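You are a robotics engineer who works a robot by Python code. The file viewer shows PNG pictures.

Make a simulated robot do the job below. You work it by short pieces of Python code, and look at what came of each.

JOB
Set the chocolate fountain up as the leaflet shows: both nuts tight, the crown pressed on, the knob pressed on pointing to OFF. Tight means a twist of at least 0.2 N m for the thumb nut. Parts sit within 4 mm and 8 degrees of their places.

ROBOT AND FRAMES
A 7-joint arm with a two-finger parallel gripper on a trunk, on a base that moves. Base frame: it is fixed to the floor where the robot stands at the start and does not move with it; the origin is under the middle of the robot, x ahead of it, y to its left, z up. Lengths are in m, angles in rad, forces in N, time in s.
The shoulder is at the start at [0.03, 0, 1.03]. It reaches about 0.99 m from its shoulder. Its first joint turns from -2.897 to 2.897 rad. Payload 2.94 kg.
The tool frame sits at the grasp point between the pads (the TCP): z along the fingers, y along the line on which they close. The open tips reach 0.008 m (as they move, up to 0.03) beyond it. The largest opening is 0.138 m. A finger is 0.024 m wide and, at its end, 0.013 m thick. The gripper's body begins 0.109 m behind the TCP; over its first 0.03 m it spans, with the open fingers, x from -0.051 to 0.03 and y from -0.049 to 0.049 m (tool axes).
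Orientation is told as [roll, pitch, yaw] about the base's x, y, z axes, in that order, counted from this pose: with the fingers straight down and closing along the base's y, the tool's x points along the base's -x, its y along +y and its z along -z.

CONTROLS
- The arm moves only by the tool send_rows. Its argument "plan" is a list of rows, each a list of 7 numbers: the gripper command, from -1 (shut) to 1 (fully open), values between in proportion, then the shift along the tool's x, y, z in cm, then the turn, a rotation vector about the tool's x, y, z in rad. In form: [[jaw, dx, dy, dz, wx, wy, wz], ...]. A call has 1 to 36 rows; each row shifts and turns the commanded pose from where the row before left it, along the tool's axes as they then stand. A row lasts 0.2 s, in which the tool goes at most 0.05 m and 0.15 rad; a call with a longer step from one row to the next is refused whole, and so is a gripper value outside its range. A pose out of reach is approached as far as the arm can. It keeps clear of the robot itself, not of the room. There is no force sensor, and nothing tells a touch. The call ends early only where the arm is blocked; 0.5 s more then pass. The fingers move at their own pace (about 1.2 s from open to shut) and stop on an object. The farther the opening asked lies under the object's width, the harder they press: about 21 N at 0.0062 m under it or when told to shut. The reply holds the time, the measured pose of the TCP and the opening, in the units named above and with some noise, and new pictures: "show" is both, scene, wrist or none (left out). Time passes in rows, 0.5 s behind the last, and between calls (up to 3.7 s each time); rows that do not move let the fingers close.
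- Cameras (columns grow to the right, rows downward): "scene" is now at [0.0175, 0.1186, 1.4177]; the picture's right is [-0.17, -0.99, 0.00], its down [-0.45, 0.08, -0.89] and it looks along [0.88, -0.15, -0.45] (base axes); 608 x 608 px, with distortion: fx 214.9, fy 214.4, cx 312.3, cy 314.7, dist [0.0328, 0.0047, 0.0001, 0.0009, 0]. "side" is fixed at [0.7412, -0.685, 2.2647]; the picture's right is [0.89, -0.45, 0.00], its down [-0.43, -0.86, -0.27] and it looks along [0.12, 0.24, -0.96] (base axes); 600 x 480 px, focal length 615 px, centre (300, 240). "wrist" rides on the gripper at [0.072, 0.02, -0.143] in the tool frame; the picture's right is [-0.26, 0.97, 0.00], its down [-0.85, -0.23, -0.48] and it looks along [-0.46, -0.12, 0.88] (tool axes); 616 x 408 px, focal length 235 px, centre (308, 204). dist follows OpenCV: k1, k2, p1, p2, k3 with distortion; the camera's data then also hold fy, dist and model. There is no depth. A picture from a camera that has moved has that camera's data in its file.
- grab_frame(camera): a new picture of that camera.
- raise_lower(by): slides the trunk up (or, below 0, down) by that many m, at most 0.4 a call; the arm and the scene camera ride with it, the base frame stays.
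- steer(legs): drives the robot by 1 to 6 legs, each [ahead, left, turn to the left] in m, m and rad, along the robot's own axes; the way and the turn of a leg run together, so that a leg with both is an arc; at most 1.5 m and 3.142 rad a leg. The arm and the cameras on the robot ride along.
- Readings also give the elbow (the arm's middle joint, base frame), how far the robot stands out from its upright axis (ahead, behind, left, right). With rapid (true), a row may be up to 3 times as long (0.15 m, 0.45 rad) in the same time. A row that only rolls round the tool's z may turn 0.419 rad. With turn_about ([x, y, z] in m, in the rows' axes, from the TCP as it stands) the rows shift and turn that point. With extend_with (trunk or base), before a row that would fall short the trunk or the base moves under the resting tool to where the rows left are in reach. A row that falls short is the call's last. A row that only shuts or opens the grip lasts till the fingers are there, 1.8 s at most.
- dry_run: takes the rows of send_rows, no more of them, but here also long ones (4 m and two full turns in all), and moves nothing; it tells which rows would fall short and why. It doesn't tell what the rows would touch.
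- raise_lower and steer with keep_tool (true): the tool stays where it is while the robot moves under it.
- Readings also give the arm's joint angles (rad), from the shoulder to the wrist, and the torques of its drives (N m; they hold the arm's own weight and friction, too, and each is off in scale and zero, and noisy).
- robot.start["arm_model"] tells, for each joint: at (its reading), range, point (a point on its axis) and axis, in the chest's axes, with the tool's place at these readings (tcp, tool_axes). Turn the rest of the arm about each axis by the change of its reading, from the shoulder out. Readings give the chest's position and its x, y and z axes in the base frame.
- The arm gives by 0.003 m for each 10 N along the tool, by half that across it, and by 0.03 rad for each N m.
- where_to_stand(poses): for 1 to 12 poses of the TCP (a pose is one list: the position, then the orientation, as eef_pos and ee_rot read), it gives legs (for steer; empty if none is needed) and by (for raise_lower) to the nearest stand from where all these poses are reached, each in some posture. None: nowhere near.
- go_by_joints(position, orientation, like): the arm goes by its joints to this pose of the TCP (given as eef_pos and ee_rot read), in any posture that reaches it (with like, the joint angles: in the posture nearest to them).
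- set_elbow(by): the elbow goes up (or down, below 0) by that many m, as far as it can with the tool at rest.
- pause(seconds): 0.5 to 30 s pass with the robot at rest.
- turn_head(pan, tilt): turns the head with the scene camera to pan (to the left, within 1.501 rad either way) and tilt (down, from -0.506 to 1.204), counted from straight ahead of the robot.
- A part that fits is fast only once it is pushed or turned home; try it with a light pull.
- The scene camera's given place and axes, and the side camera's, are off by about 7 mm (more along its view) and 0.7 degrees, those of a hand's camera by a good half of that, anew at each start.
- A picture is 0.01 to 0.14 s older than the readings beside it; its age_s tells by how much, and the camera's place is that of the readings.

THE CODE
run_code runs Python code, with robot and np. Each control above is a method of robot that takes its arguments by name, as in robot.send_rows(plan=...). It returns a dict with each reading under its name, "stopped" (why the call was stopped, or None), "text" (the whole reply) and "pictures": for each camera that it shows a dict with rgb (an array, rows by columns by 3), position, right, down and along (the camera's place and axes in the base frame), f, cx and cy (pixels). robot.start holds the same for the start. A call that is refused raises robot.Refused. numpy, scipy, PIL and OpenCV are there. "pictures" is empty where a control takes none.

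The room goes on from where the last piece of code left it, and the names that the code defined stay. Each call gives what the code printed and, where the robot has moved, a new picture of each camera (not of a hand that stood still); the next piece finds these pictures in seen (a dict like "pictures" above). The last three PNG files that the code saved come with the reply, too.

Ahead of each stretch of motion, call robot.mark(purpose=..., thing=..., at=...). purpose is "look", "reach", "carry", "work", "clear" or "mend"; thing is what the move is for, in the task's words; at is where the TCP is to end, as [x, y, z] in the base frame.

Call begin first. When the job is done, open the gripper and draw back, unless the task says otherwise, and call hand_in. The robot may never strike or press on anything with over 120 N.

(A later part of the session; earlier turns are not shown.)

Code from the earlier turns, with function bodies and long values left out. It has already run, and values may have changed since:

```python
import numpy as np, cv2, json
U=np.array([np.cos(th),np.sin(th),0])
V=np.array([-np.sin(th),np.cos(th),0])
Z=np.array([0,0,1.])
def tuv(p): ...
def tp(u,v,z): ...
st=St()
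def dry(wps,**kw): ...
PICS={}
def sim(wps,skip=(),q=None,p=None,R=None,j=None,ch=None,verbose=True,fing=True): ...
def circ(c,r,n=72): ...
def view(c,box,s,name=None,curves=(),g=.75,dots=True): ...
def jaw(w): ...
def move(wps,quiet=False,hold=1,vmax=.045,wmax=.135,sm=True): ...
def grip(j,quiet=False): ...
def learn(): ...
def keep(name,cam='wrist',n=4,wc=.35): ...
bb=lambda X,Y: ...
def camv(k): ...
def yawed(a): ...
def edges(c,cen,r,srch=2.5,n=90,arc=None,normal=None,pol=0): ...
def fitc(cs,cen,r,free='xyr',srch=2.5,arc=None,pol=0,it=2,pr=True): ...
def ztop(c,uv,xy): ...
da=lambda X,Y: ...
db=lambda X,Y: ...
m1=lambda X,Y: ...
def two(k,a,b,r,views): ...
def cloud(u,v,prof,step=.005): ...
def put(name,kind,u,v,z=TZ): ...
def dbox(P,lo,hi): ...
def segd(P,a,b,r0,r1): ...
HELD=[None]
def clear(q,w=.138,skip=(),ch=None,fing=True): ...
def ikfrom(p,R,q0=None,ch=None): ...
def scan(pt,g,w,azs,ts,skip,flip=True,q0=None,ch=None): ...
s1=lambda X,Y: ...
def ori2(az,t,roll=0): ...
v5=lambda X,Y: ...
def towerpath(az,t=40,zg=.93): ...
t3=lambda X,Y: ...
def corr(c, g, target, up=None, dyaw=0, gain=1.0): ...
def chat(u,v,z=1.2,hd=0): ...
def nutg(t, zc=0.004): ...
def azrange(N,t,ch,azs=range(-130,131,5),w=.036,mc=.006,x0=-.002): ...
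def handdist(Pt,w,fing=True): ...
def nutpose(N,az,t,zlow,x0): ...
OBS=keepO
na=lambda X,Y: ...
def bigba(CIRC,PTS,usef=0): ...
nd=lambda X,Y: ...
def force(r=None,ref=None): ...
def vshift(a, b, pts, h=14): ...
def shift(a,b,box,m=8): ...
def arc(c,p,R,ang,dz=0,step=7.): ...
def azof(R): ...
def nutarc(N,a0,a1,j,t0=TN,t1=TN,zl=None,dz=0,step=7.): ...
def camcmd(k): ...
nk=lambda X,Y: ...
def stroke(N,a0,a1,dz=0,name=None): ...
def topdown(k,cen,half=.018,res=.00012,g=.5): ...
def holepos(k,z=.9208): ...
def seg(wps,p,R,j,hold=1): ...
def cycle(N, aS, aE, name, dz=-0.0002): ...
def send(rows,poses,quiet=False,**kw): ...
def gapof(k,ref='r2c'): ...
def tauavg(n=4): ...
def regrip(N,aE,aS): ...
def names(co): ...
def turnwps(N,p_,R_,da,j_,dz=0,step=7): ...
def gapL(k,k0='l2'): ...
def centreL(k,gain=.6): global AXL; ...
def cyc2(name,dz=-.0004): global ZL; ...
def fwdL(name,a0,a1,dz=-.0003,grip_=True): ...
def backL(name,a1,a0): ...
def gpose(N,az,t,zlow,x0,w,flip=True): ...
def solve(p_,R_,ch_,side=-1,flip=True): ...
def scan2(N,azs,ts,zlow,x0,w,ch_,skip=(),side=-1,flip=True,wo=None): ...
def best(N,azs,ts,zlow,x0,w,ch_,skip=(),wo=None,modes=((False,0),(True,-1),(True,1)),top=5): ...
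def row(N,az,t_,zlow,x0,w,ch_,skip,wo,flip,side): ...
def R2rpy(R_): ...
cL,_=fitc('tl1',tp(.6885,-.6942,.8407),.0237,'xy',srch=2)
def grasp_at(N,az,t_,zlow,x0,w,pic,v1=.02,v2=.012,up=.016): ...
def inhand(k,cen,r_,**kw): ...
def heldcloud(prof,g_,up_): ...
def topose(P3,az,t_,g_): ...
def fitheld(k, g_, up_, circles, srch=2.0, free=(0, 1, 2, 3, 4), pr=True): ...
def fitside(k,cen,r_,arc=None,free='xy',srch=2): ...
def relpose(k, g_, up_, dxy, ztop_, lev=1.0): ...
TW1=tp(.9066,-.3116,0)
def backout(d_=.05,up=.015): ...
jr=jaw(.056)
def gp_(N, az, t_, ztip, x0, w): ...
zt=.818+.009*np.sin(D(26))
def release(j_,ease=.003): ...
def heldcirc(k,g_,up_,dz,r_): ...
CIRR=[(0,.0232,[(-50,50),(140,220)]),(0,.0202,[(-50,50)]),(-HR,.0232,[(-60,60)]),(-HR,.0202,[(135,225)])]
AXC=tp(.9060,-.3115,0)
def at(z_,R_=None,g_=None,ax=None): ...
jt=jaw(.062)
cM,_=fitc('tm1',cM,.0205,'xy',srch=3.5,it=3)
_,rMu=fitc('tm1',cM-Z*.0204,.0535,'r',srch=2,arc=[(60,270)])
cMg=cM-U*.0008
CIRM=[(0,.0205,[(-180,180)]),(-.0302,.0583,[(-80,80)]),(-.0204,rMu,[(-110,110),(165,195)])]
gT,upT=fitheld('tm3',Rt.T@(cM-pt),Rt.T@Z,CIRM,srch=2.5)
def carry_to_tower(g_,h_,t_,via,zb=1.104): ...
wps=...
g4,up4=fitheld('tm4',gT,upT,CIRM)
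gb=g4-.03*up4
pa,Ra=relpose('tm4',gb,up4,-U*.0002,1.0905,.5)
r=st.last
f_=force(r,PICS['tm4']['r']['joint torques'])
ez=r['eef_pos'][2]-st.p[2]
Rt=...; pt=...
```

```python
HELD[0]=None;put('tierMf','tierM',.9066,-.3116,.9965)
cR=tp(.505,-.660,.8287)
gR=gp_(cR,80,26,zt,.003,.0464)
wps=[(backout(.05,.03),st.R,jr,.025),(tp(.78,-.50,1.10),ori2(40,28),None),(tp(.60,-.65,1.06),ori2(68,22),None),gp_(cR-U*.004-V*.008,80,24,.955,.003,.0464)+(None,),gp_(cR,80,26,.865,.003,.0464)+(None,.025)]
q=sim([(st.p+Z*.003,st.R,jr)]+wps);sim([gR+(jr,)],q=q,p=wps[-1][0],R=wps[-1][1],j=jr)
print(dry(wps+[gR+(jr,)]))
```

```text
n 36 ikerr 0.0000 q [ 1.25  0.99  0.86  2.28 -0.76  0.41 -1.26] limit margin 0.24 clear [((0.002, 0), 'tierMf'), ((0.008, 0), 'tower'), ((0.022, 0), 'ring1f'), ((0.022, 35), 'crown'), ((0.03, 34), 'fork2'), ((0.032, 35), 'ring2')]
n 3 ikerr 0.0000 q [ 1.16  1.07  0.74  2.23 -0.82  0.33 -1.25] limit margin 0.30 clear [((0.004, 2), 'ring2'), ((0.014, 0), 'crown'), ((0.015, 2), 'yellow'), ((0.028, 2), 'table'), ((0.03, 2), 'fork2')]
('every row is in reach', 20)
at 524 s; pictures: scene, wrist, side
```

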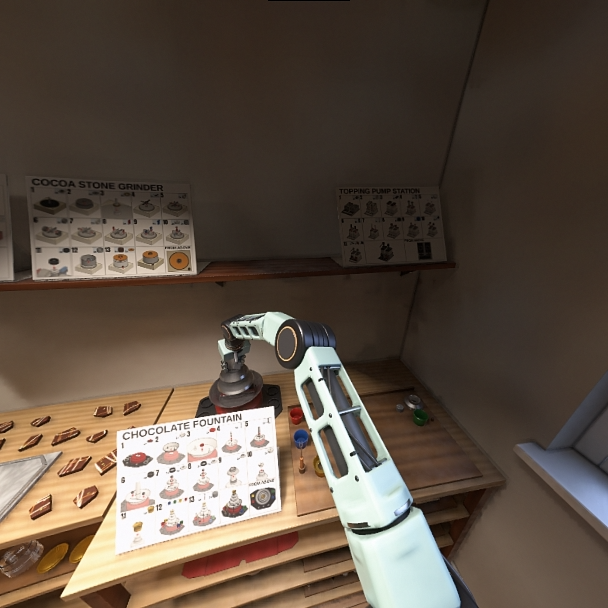

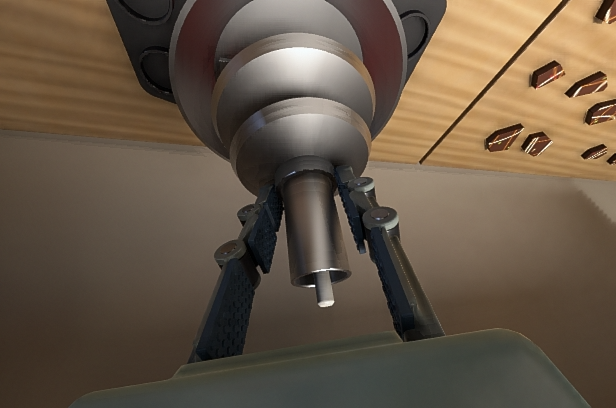

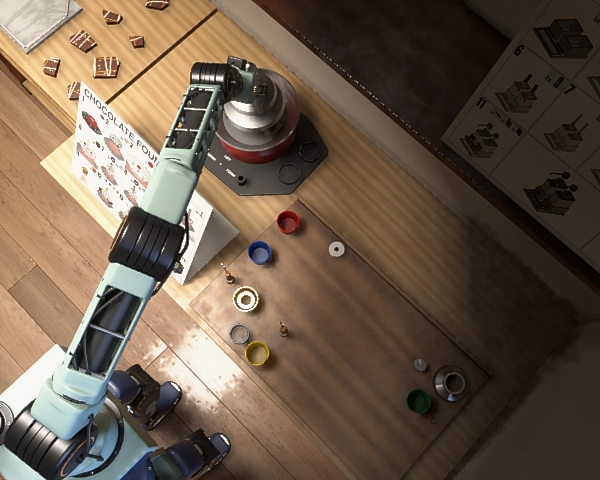

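```python
robot.mark(purpose='clear',thing='middle tier',at=[float(x) for x in wps[0][0]])
release(jr,.0035);keep('tm7',n=4)
robot.mark(purpose='reach',thing='second spacer ring',at=[float(x) for x in gR[0]])
move(wps);learn();keep('rh1',n=8)
cR,_=fitc('rh1',cR,.0232,'xy',srch=4,it=3,arc=[(20,140),(220,300)])
pt,Rt=PICS['rh1']['tool'];g_,u_=fitheld('rh1',Rt.T@(cR-pt),Rt.T@Z,CIRR,srch=1.5,free=(0,1));print(tuv(pt+Rt@g_))
view('rh1',(180,30,460,260),4,'w.png',[circ(cR,.0232),circ(cR-Z*.018,.0232),circ(tp(.570,-.6185,.85),.029),circ(tp(.5001,-.725,.853),.0265)],g=.6);
```

```text
t 529.2 tcp [ 0.5031 -0.6722  0.8948] err mm [-0.1 -2.   1.8] rot mrad [-3.  2.  2.] w 0.056 
  q [1.262, 0.991, 0.876, 2.279, -0.775, 0.426, -1.246] tau [-1.01, -11.29, 5.69, -0.82, 0.04, -0.02, 0.09] chest z 1.225
circle [ 0.5052 -0.6591  0.8287] r 0.0232 inl 38/50
rh1 g [17.3 -0.  64.5] up(world uv, deg) [-0. -0.] inl 83/103
[ 0.5053 -0.6593  0.8287]
at 529 s; pictures: scene, wrist, side, w.png
```

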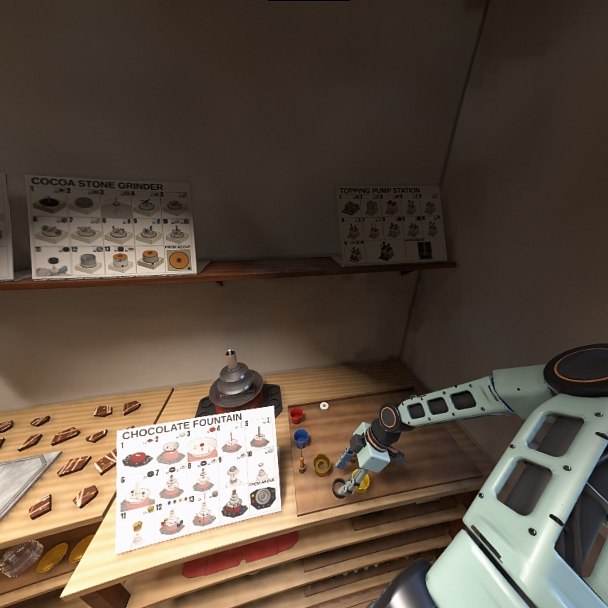

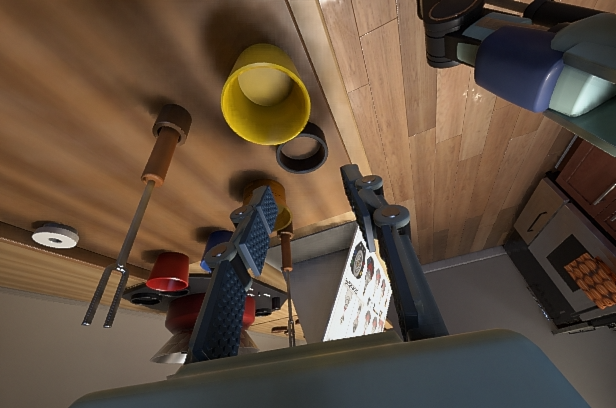

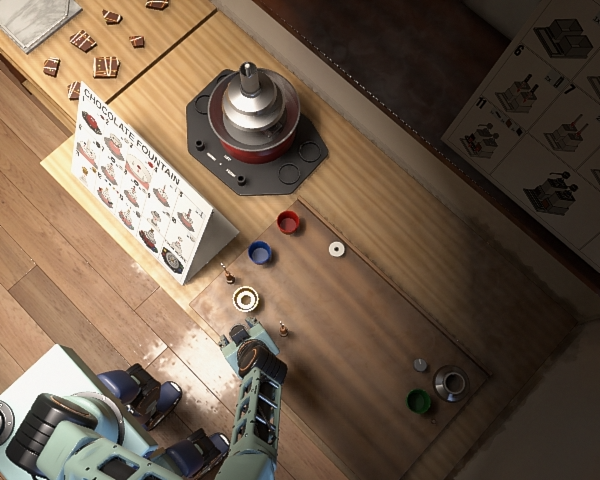

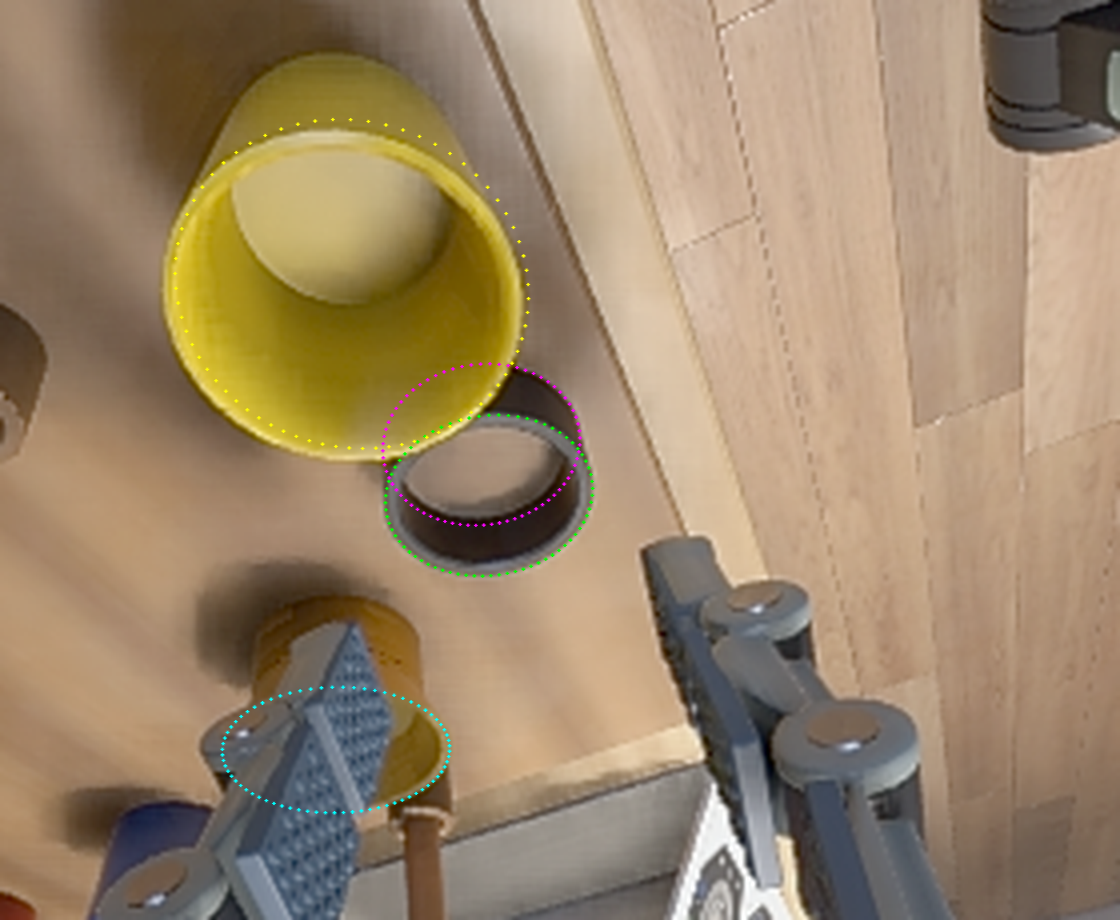

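```python
off=st.p-PICS['rh1']['tool'][0];print(np.round(tuv(off)*1e3,1))
gR=gp_(cR,80,26,zt-.0005,.003,.0464)
move([(gR[0]+off*.7+Z*.016,gR[1],None,.016),(gR[0]+off*.7,gR[1],None,.01)]);keep('rh2',n=6)
grip(-1);keep('rh3',n=8)
pt,Rt=PICS['rh3']['tool'];HR=.0175
CIRR=[(0,.0232,[(-50,50),(140,220)]),(0,.0202,[(-50,50)]),(-HR,.0232,[(-60,60)]),(-HR,.0202,[(135,225)])]
gR3,upR3=fitheld('rh3',Rt.T@(cR-pt),Rt.T@Z,CIRR,srch=2,free=(0,1));print(tuv(pt+Rt@gR3))
view('rh3',(260,140,360,230),10,'w.png',[heldcirc('rh3',gR3,upR3,dz,r_) for dz,r_,_ in CIRR],g=.55);
```

```text
[ 0.   1.1 -1. ]
t 530.7 tcp [ 0.5036 -0.6689  0.8504] err mm [ 0.1 -0.3  1.5] rot mrad [-4.  2.  2.] w 0.056 
  q [1.161, 1.068, 0.745, 2.238, -0.845, 0.33, -1.222] tau [-0.58, -12.4, 5.63, -0.15, 0.03, -0.17, 0.11] chest z 1.225
t 531.8 tcp [ 0.5038 -0.668   0.8496] err mm [0.3 0.5 0.7] rot mrad [-4.  2.  2.] w 0.0464 
  q [1.162, 1.066, 0.744, 2.239, -0.845, 0.328, -1.223] tau [-0.35, -11.89, 5.71, -0.11, 0.06, 0.01, 0.0] chest z 1.225
rh3 g [-0.1  0.2 22.9] up(world uv, deg) [-0. -0.] inl 69/86
[ 0.5052 -0.6582  0.8287]
at 532 s; pictures: scene, wrist, side, w.png
```

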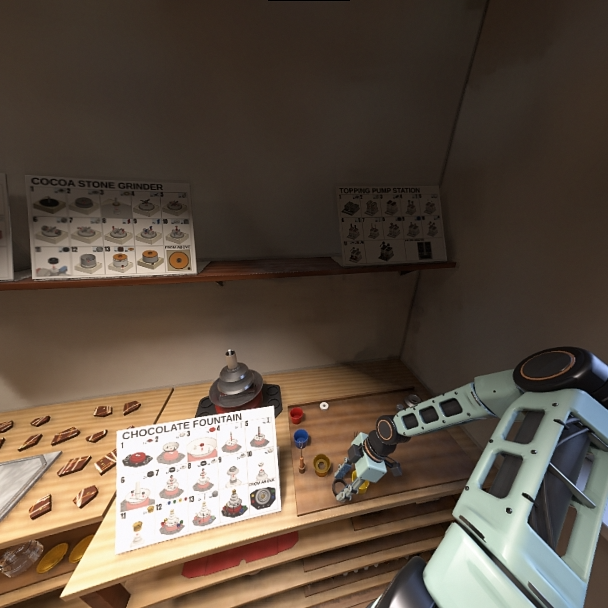

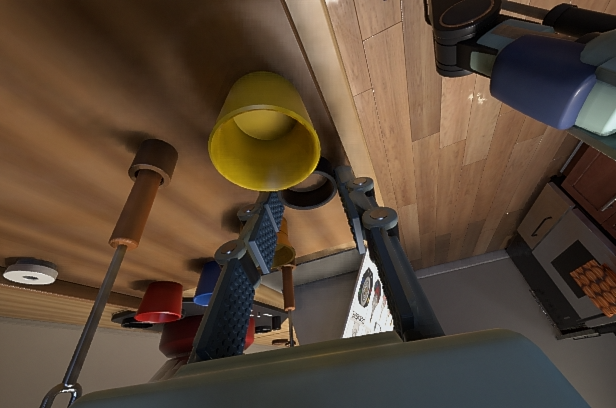

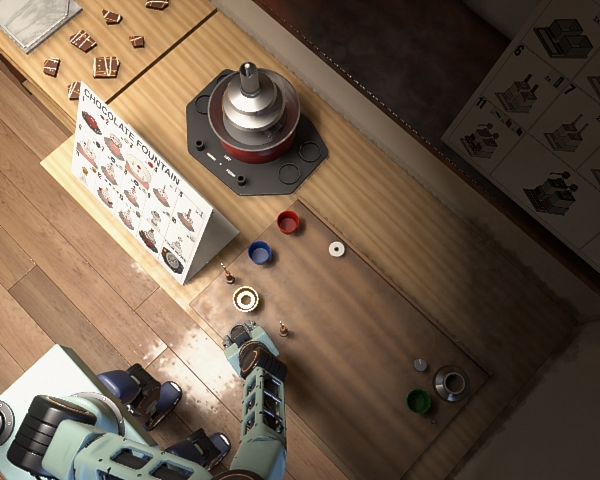

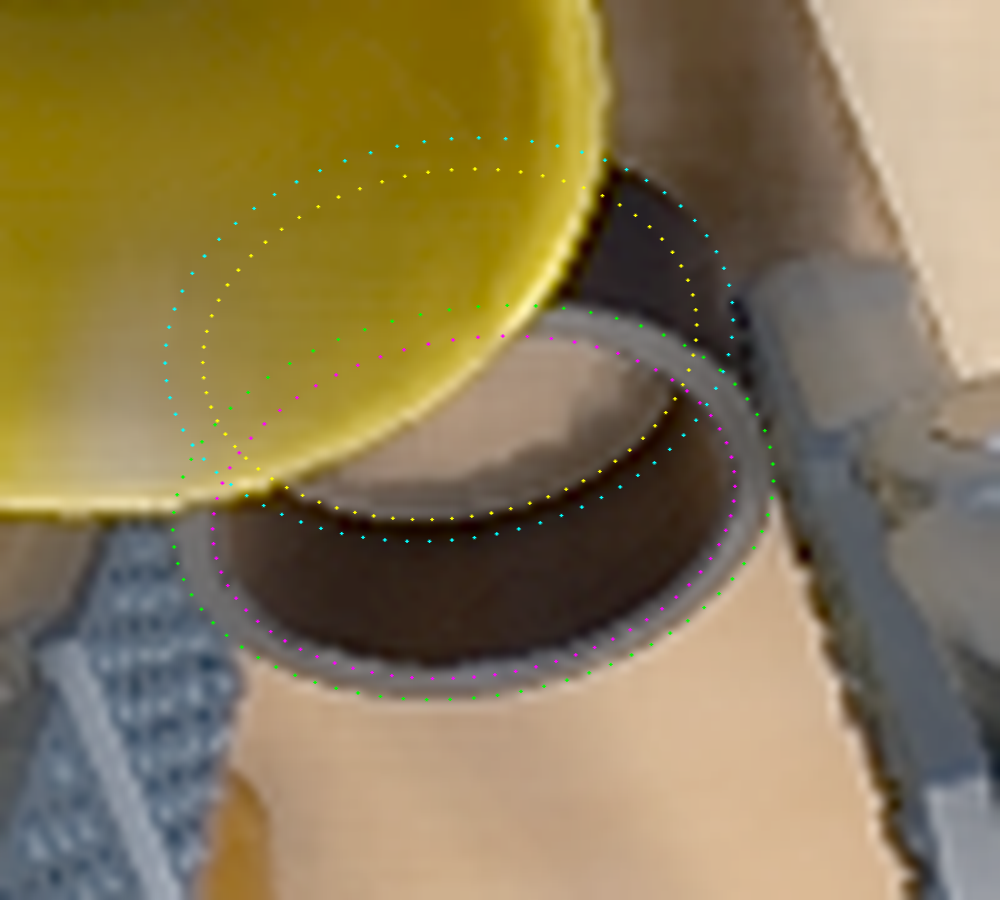

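```python
HELD[0]=heldcloud([(.0232,-HR),(.0232,0)],gR3,upR3);del OBS['ring2']
wps=carry_to_tower(gR3,HR,26,[(st.p+Z*.045,st.R,-1,.02),(st.p+Z*.14-U*.004,ori2(78,24),-1),(tp(.58,-.65,1.09),ori2(66,22),-1),(tp(.74,-.52,1.165),ori2(42,25),-1)],zb=1.105)
wps[-3]=(wps[-3][0],ori2(30,26),-1)
q=sim([w[:2]+(jaw(.046),) for w in wps])
robot.mark(purpose='carry',thing='second spacer ring',at=[float(x) for x in topose(TW1+Z*1.0445,27,26,gR3)[0]])
move(wps,hold=2);learn();keep('rh4',n=10)
g4,up4=fitheld('rh4',gR3,upR3,CIRR[:1]+CIRR[2:3],srch=1.5,free=(0,1,2))
pt,Rt=PICS['rh4']['tool'];print('ring bottom',tuv(pt+Rt@(g4-HR*up4)),'cmd',tuv(st.p+st.R@(g4-HR*up4)))
fitc('rh4',TW1+Z*1.0062,.0535,'xyz',srch=2.5,it=3,arc=[(70,340)])
fitc('rh4',TW1+Z*1.0062,.0535,'xy',srch=2.5,it=3,arc=[(70,340)])
view('rh4',(265,130,355,220),11,'w.png',[circ(TW1+Z*1.095,.019),TW1+Z*1.11]+[heldcirc('rh4',g4,up4,dz,r_) for dz,r_ in ((0,.0232),(-HR,.0232),(-HR,.0202))],g=.55);
```

```text
n 42 ikerr 0.0000 q [-0.18  1.04  0.65  0.71 -0.61  1.05  0.13] limit margin 0.22 clear [((0.009, 41), 'tower'), ((0.014, 1), 'crown'), ((0.016, 2), 'yellow'), ((0.03, 1), 'fork2'), ((0.031, 39), 'shelf'), ((0.035, 0), 'table')]
t 537.7 tcp [ 0.8974 -0.3164  1.1434] err mm [-0.2 -0.   0.3] rot mrad [-3. -0. -1.] w 0.0464 
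  q [-0.192, 1.038, 0.625, 0.717, -0.588, 1.044, 0.129] tau [-0.18, -21.71, 3.64, -7.23, -0.24, -0.48, 0.0] chest z 1.2274
rh4 g [ 0.3  0.3 22.6] up(world uv, deg) [-0.23  0.07] inl 48/69
ring bottom [ 0.906  -0.3118  1.1054] cmd [ 0.9062 -0.3117  1.1052]
circle [ 0.9062 -0.312   1.006 ] r 0.0535 inl 57/65
circle [ 0.9062 -0.312   1.0062] r 0.0535 inl 58/65
at 538 s; pictures: scene, wrist, side, w.png
```

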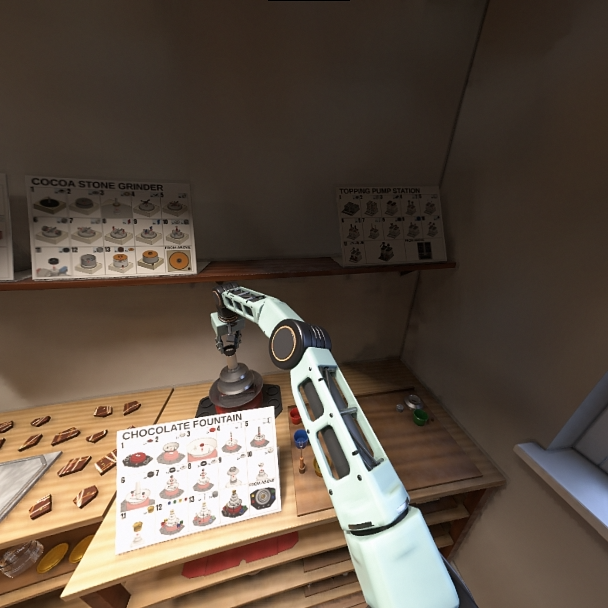

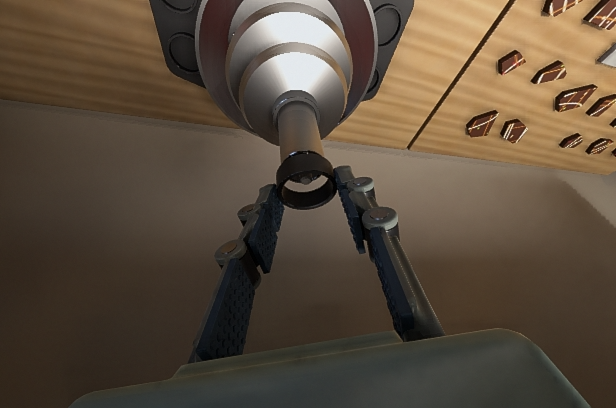

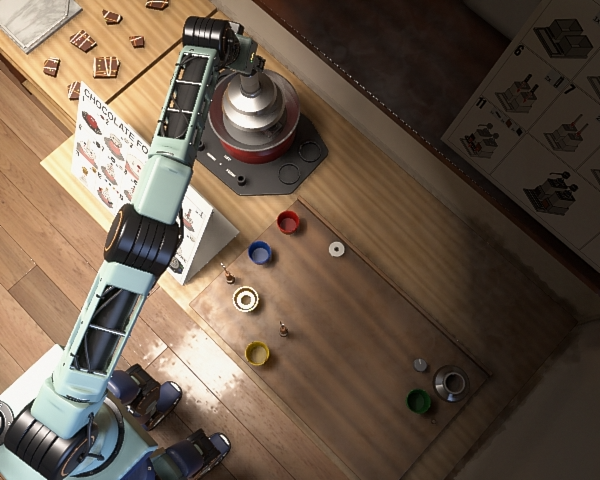

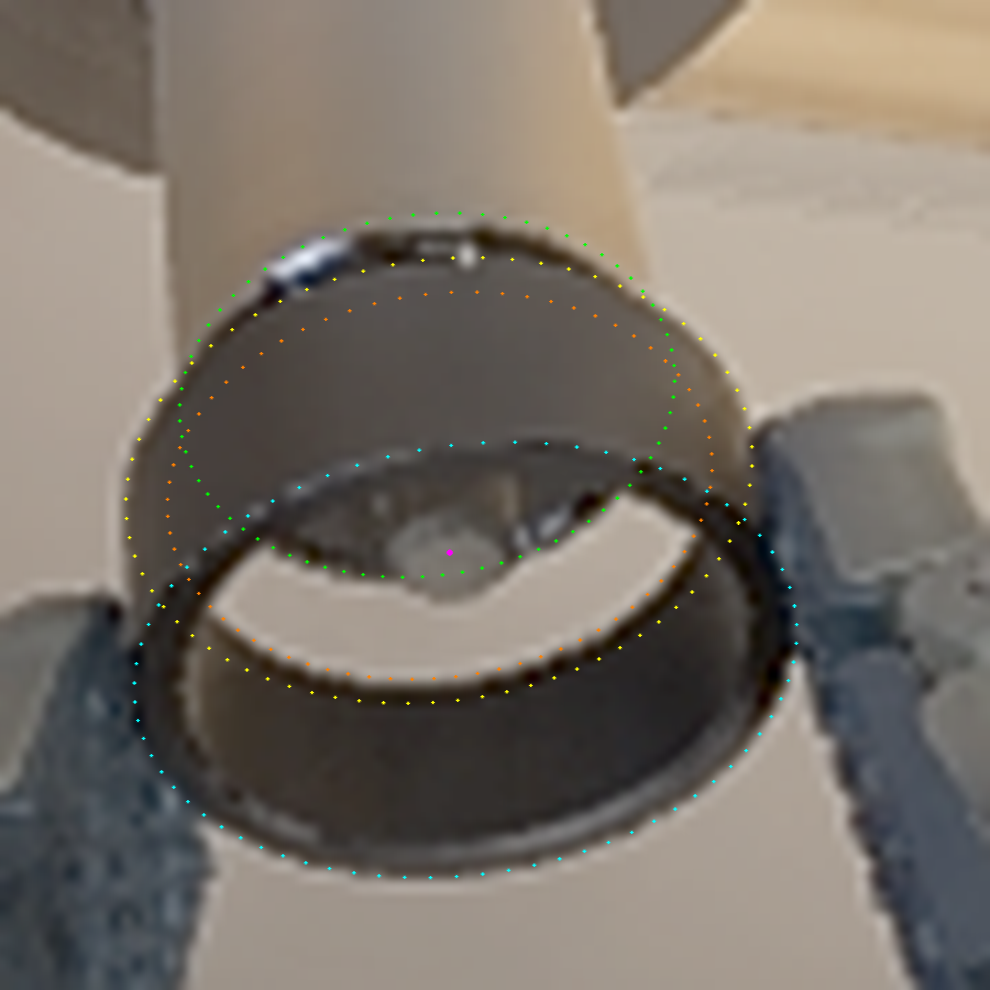

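```python
gb=g4-HR*up4;pa,Ra=relpose('rh4',gb,up4,-U*.0002,1.0915,0)
move([(pa,Ra,None,.004)],hold=1);r=st.last;f_=force(r,PICS['rh4']['r']['joint torques']);ez=r['eef_pos'][2]-st.p[2];print(f_,ez)
keep('rh5',n=6,wc=0)
if ez<.0022 and f_[2]>-2.0:
    print('cmd axis',tuv(st.p+st.R@gb));ax=(st.p+st.R@gb)*[1,1,0]
    move([at(1.033,None,gb,ax)+(None,.014),at(1.025,None,gb,ax)+(None,.003)],hold=1)
    keep('rh6',n=8,wc=0);pt,Rt=PICS['rh6']['tool'];print('bottom',tuv(pt+Rt@gb),force(st.last,PICS['rh5']['r']['joint torques']))
view(list(PICS)[-1],(255,120,365,225),9,'w.png',g=.55);
```

```text
t 539.2 tcp [ 0.8969 -0.316   1.1302] err mm [-0.5  0.3  1. ] rot mrad [-2.  0. -0.] w 0.0464 
  q [-0.185, 1.042, 0.618, 0.754, -0.59, 1.009, 0.14] tau [-0.25, -21.09, 3.8, -7.84, -0.22, -0.48, 0.05] chest z 1.2274
[ 0.94  0.39  0.12 -0.06  0.21 -0.04] 0.0011688428850731292
cmd axis [ 0.906  -0.3117  1.0913]
t 541.5 tcp [ 0.8968 -0.3172  1.0655] err mm [-0.6 -0.8  2.6] rot mrad [ 1. -2. -2.] w 0.0464 
  q [-0.159, 1.096, 0.621, 0.853, -0.649, 0.874, 0.194] tau [-0.47, -18.04, 3.18, -5.54, -0.2, -0.07, 0.06] chest z 1.2285
bottom [ 0.9055 -0.3125  1.0276] [-0.61  0.3  -4.71 -0.03 -0.26 -0.07]
at 542 s; pictures: scene, wrist, side, w.png
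```

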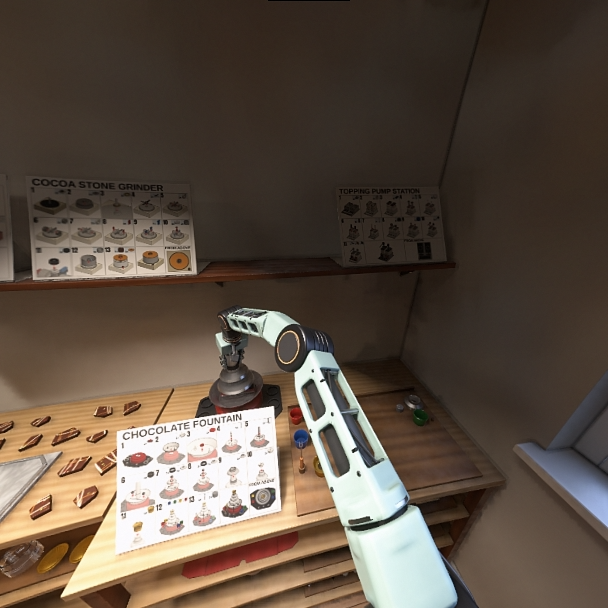

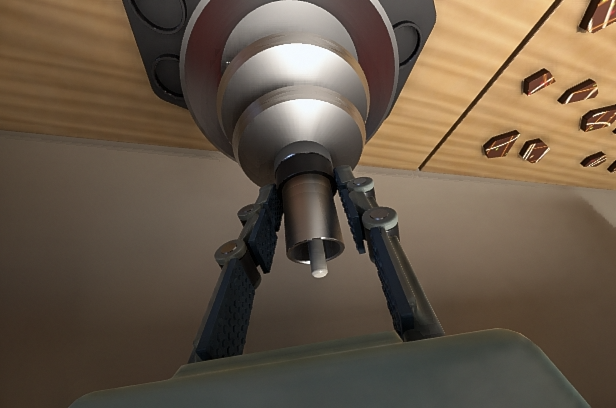

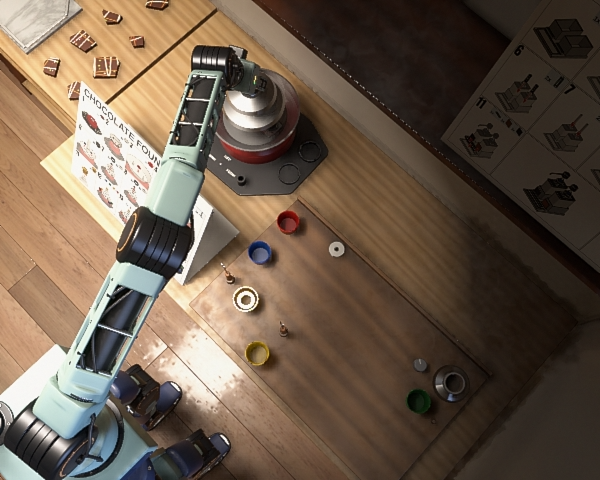

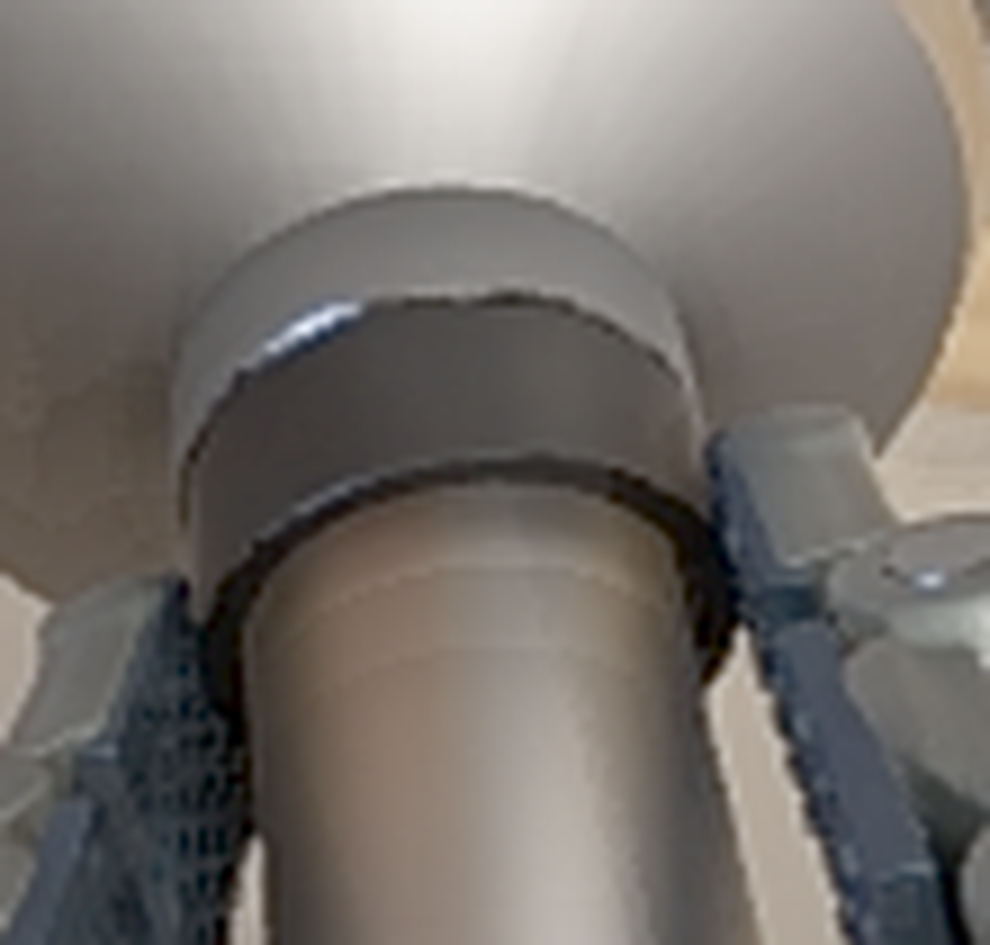

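```python
HELD[0]=None;OBS['ring2f']=cloud(.9066,-.3116,[(.0235,1.027),(.0235,1.045)],.005)
cS=tp(.767,-1.089,.8407)
gS=gpose(cS,-38,30,.830,.005,.0474,False)
wps=[(backout(.05,.025),st.R,jr,.025),(tp(.82,-.50,1.08),ori2(12,28),jt),(tp(.78,-.88,1.01),ori2(-22,30),None),(gS[0]+Z*.085+V*.015,gS[1],None),(gS[0]+Z*.035,gS[1],None,.025)]
q=sim([(st.p+Z*.003,st.R,jr)]+wps);sim([gS+(jt,)],q=q,p=wps[-1][0],R=wps[-1][1],j=jt)
robot.mark(purpose='clear',thing='second spacer ring',at=[float(x) for x in wps[0][0]])
release(jr,.003);keep('rh7',n=4)
robot.mark(purpose='reach',thing='small tier',at=[float(x) for x in gS[0]])
move(wps);learn();keep('ts1',n=8)
cS,_=fitc('ts1',cS,.0205,'xy',srch=4.5,it=3);fitc('ts1',cS,.0237,'xy',srch=1.5)
_,rSu=fitc('ts1',cS-Z*.0204,.037,'r',srch=4,arc=[(60,230)],it=3);_,rSf=fitc('ts1',cS-Z*.0302,.042,'r',srch=4,arc=[(80,200)],it=3)
view('ts1',(180,40,440,230),5,'w.png',[circ(cS,.0205),circ(cS-Z*.0137,.0237),circ(cS-Z*.0302,rSf),circ(cS-Z*.0204,rSu)],g=.55);
```

```text
n 46 ikerr 0.0000 q [ 0.78  1.12  0.22  1.27 -0.6   0.28  0.46] limit margin 0.79 clear [((0.004, 0), 'ring2f'), ((0.008, 0), 'tierMf'), ((0.008, 0), 'tower'), ((0.025, 45), 'tierS'), ((0.039, 0), 'ring1f'), ((0.055, 0), 'tierLf')]
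n 2 ikerr 0.0000 q [ 0.76  1.19  0.19  1.24 -0.61  0.24  0.48] limit margin 0.87 clear [((0.003, 1), 'tierS'), ((0.035, 1), 'knob'), ((0.036, 1), 'green'), ((0.036, 1), 'rim'), ((0.04, 1), 'table')]
t 547.7 tcp [ 0.7603 -1.0825  0.899 ] err mm [1.6 0.  2.2] rot mrad [-3. -1. -3.] w 0.0613 
  q [0.78, 1.108, 0.218, 1.272, -0.599, 0.286, 0.463] tau [-0.41, -21.21, 2.03, -6.19, -0.3, -0.66, 0.12] chest z 1.2269
circle [ 0.7666 -1.0891  0.8407] r 0.0205 inl 37/75
circle [ 0.7659 -1.0894  0.8407] r 0.0237 inl 60/86
circle [ 0.7666 -1.0891  0.8203] r 0.0387 inl 25/39
circle [ 0.7666 -1.0891  0.8105] r 0.0434 inl 14/29
at 548 s; pictures: scene, wrist, side, w.png
```

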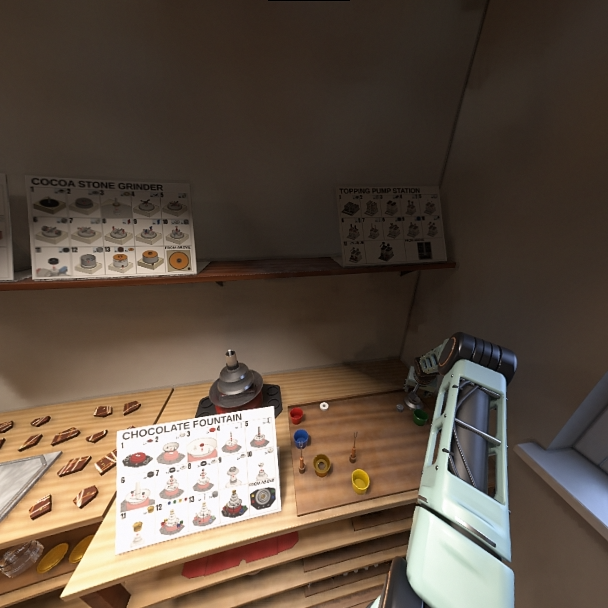

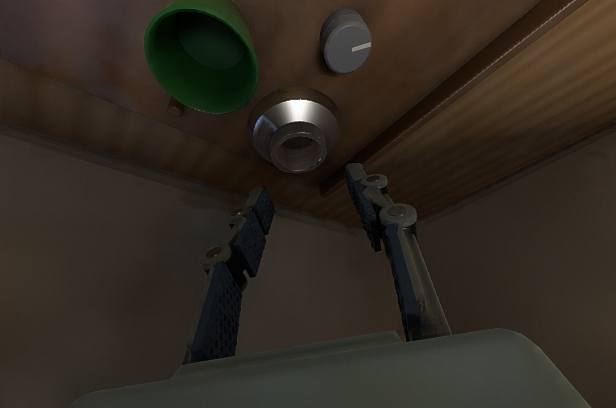

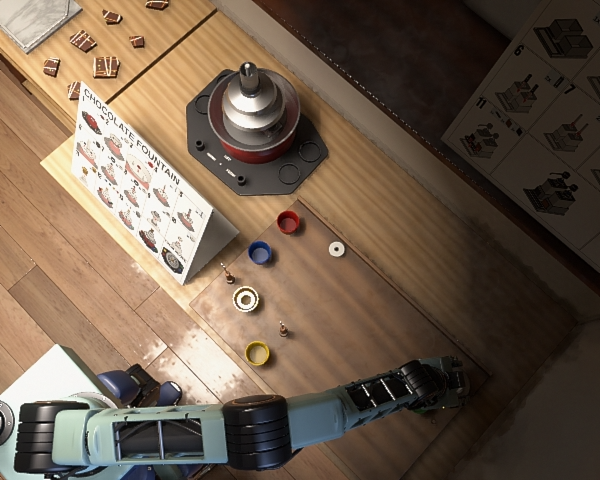

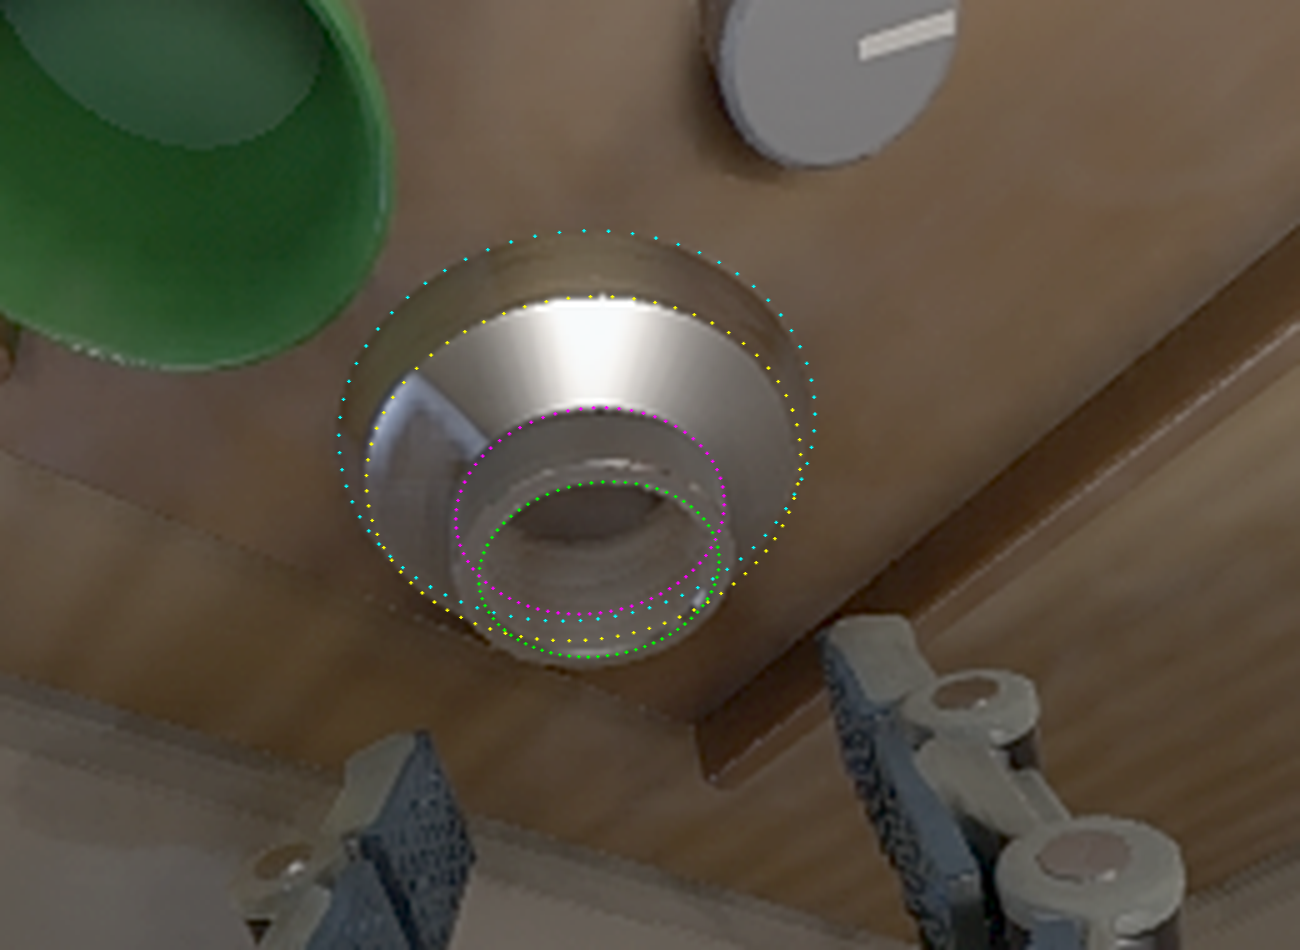

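```python
cS=tp(.7660,-1.0894,.8407)
grasp_at(cS,-38,30,.830,.005,.0474,'ts1');keep('ts2',n=8)
grip(-1);keep('ts3',n=8)
CIRS=[(0,.0237,[(140,220)]),(0,.0205,[(-60,60)]),(-.0302,.043,[(-70,70)]),(-.0204,.0382,[(-100,100)]),(-.0137,.0237,[(-50,50)])]
pt,Rt=PICS['ts3']['tool'];gT,upT=fitheld('ts3',Rt.T@(cS-pt),Rt.T@Z,CIRS,srch=2.5,free=(0,1));print(tuv(pt+Rt@gT))
cS3=pt+Rt@gT
_,rSu=fitc('ts3',cS3-Z*.0204,.0382,'r',srch=2,arc=[(50,235)],it=3);_,rSf=fitc('ts3',cS3-Z*.0302,.043,'r',srch=2,arc=[(70,210)],it=3)
view('ts3',(230,100,390,230),7,'w.png',[heldcirc('ts3',gT,upT,dz,r_) for dz,r_,_ in CIRS],g=.5);
```

```text
t 549.2 tcp [ 0.7568 -1.0825  0.8624] err mm [-0.   0.5  1.9] rot mrad [-3. -1. -3.] w 0.0613 
  q [0.761, 1.176, 0.183, 1.244, -0.6, 0.236, 0.475] tau [-0.26, -20.82, 1.65, -6.43, -0.25, -0.64, 0.07] chest z 1.2269
t 550.3 tcp [ 0.7567 -1.0823  0.8623] err mm [-0.1  0.6  1.8] rot mrad [-2. -4. -3.] w 0.047 
  q [0.761, 1.178, 0.183, 1.244, -0.599, 0.234, 0.475] tau [-0.54, -19.37, 1.1, -5.35, -0.26, -0.38, 0.06] chest z 1.2269
ts3 g [ 1.2  0.1 23.6] up(world uv, deg) [-0. -0.] inl 131/146
[ 0.7653 -1.0891  0.8407]
circle [ 0.7653 -1.0891  0.8203] r 0.0382 inl 40/44
circle [ 0.7653 -1.0891  0.8105] r 0.0429 inl 29/33
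at 550 s; pictures: scene, wrist, side, w.png
```

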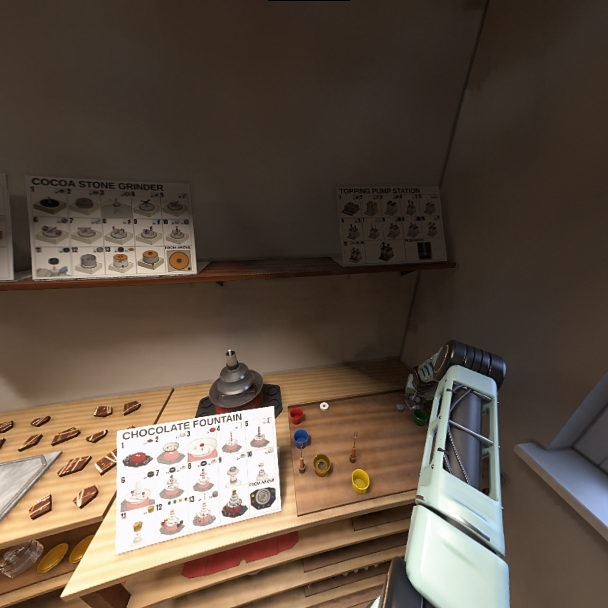

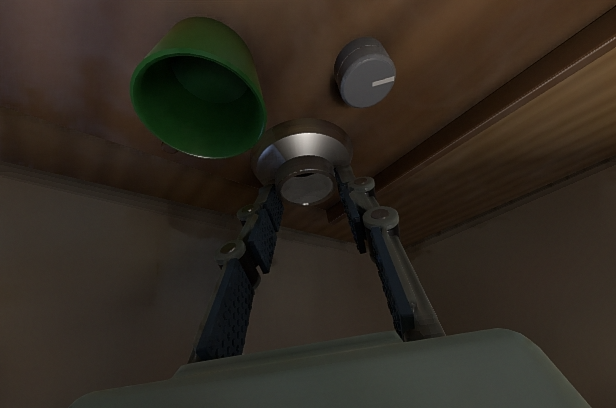

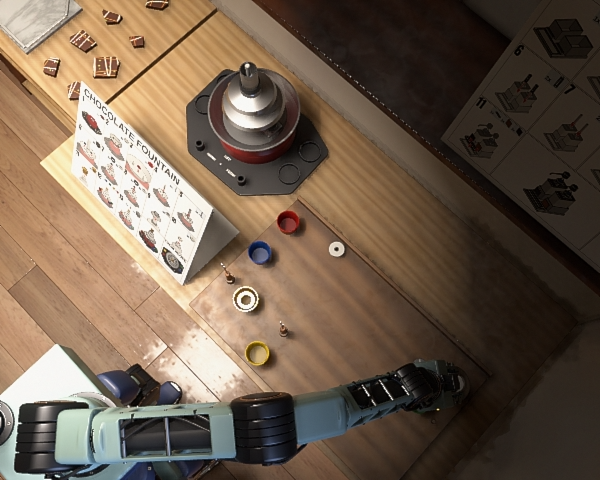

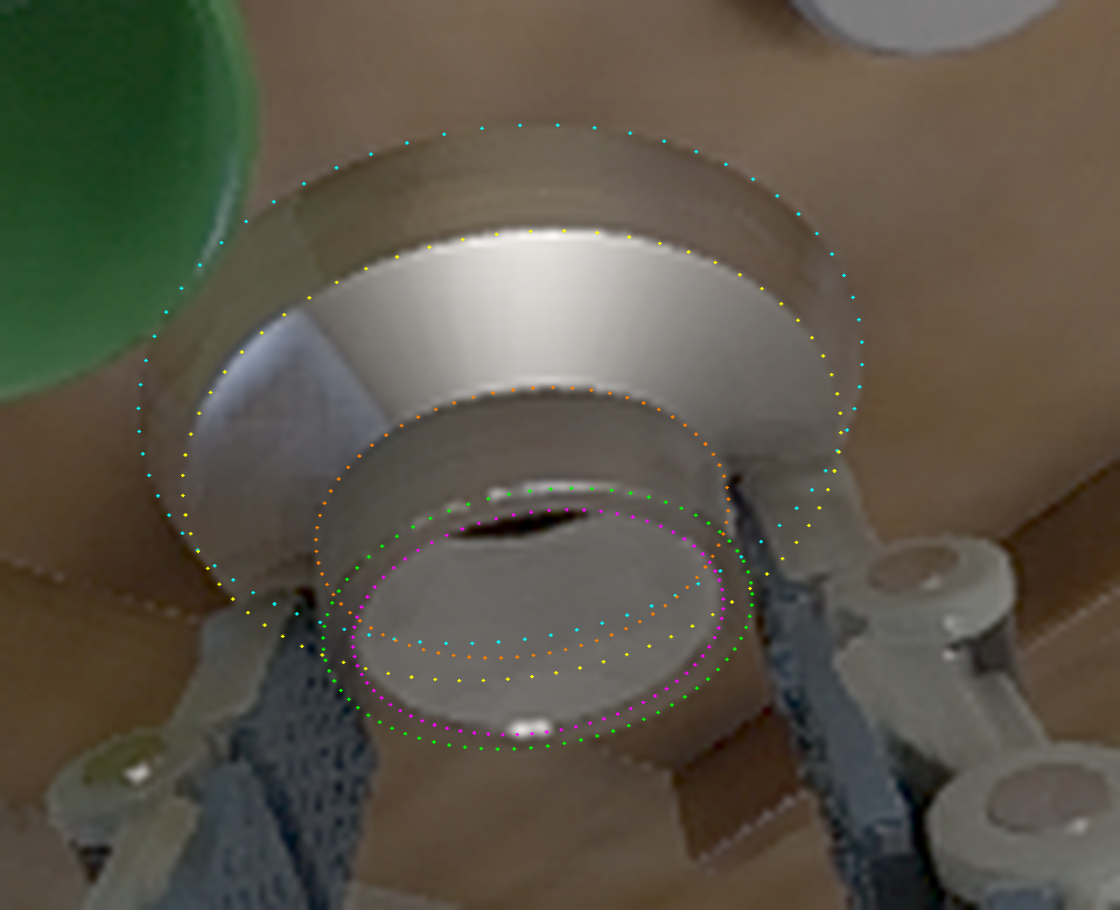

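```python
HELD[0]=heldcloud([(.043,-.03),(.0382,-.02),(.024,-.013)],gT,upT);del OBS['tierS']
wps=carry_to_tower(gT,.03,30,[(st.p+Z*.06,st.R,-1,.025),(tp(.77,-.95,1.02),ori2(-25,30),-1),(tp(.82,-.58,1.16),ori2(10,30),-1)])
q=sim([w[:2]+(jaw(.047),) for w in wps])
robot.mark(purpose='carry',thing='small tier',at=[float(x) for x in topose(TW1+Z*1.075,27,30,gT)[0]])
move(wps,vmax=.042,hold=2);learn();keep('ts4',n=10)
g4,up4=fitheld('ts4',gT,upT,CIRS);pt,Rt=PICS['ts4']['tool'];print('bottom',tuv(pt+Rt@(g4-.03*up4)),'cmd',tuv(st.p+st.R@(g4-.03*up4)))
fitc('ts4',TW1+Z*1.0062,.0535,'xyz',srch=2.5,it=3,arc=[(80,330)])
am,_=fitc('ts4',TW1+Z*1.0062,.0535,'xy',srch=2.5,it=3,arc=[(80,330)])
view('ts4',(200,0,410,220),5,'w.png',[circ(TW1+Z*1.0062,.0535),circ(TW1+Z*1.045,.0232),TW1+Z*1.11],g=.6);
```

```text
n 49 ikerr 0.0000 q [-0.12  0.98  0.71  0.87 -0.68  0.93  0.2 ] limit margin 0.77 clear [((0.021, 48), 'tower'), ((0.024, 1), 'green'), ((0.025, 0), 'knob'), ((0.031, 0), 'rim'), ((0.037, 46), 'shelf'), ((0.039, 0), 'table')]
t 557.2 tcp [ 0.8967 -0.3173  1.1536] err mm [-0.4 -0.8 -1.4] rot mrad [-7. -2.  3.] w 0.047 
  q [-0.127, 0.972, 0.677, 0.871, -0.651, 0.927, 0.19] tau [-0.13, -20.33, 4.5, -7.78, -0.23, -0.7, 0.04] chest z 1.2259
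ts4 g [ 1.1  0.2 24.5] up(world uv, deg) [0.1  0.64] inl 135/148
bottom [ 0.9068 -0.3123  1.1023] cmd [ 0.907  -0.3116  1.1031]
circle [ 0.9065 -0.3121  1.0046] r 0.0535 inl 54/59
circle [ 0.9059 -0.3122  1.0062] r 0.0535 inl 50/59
at 557 s; pictures: scene, wrist, side, w.png
```

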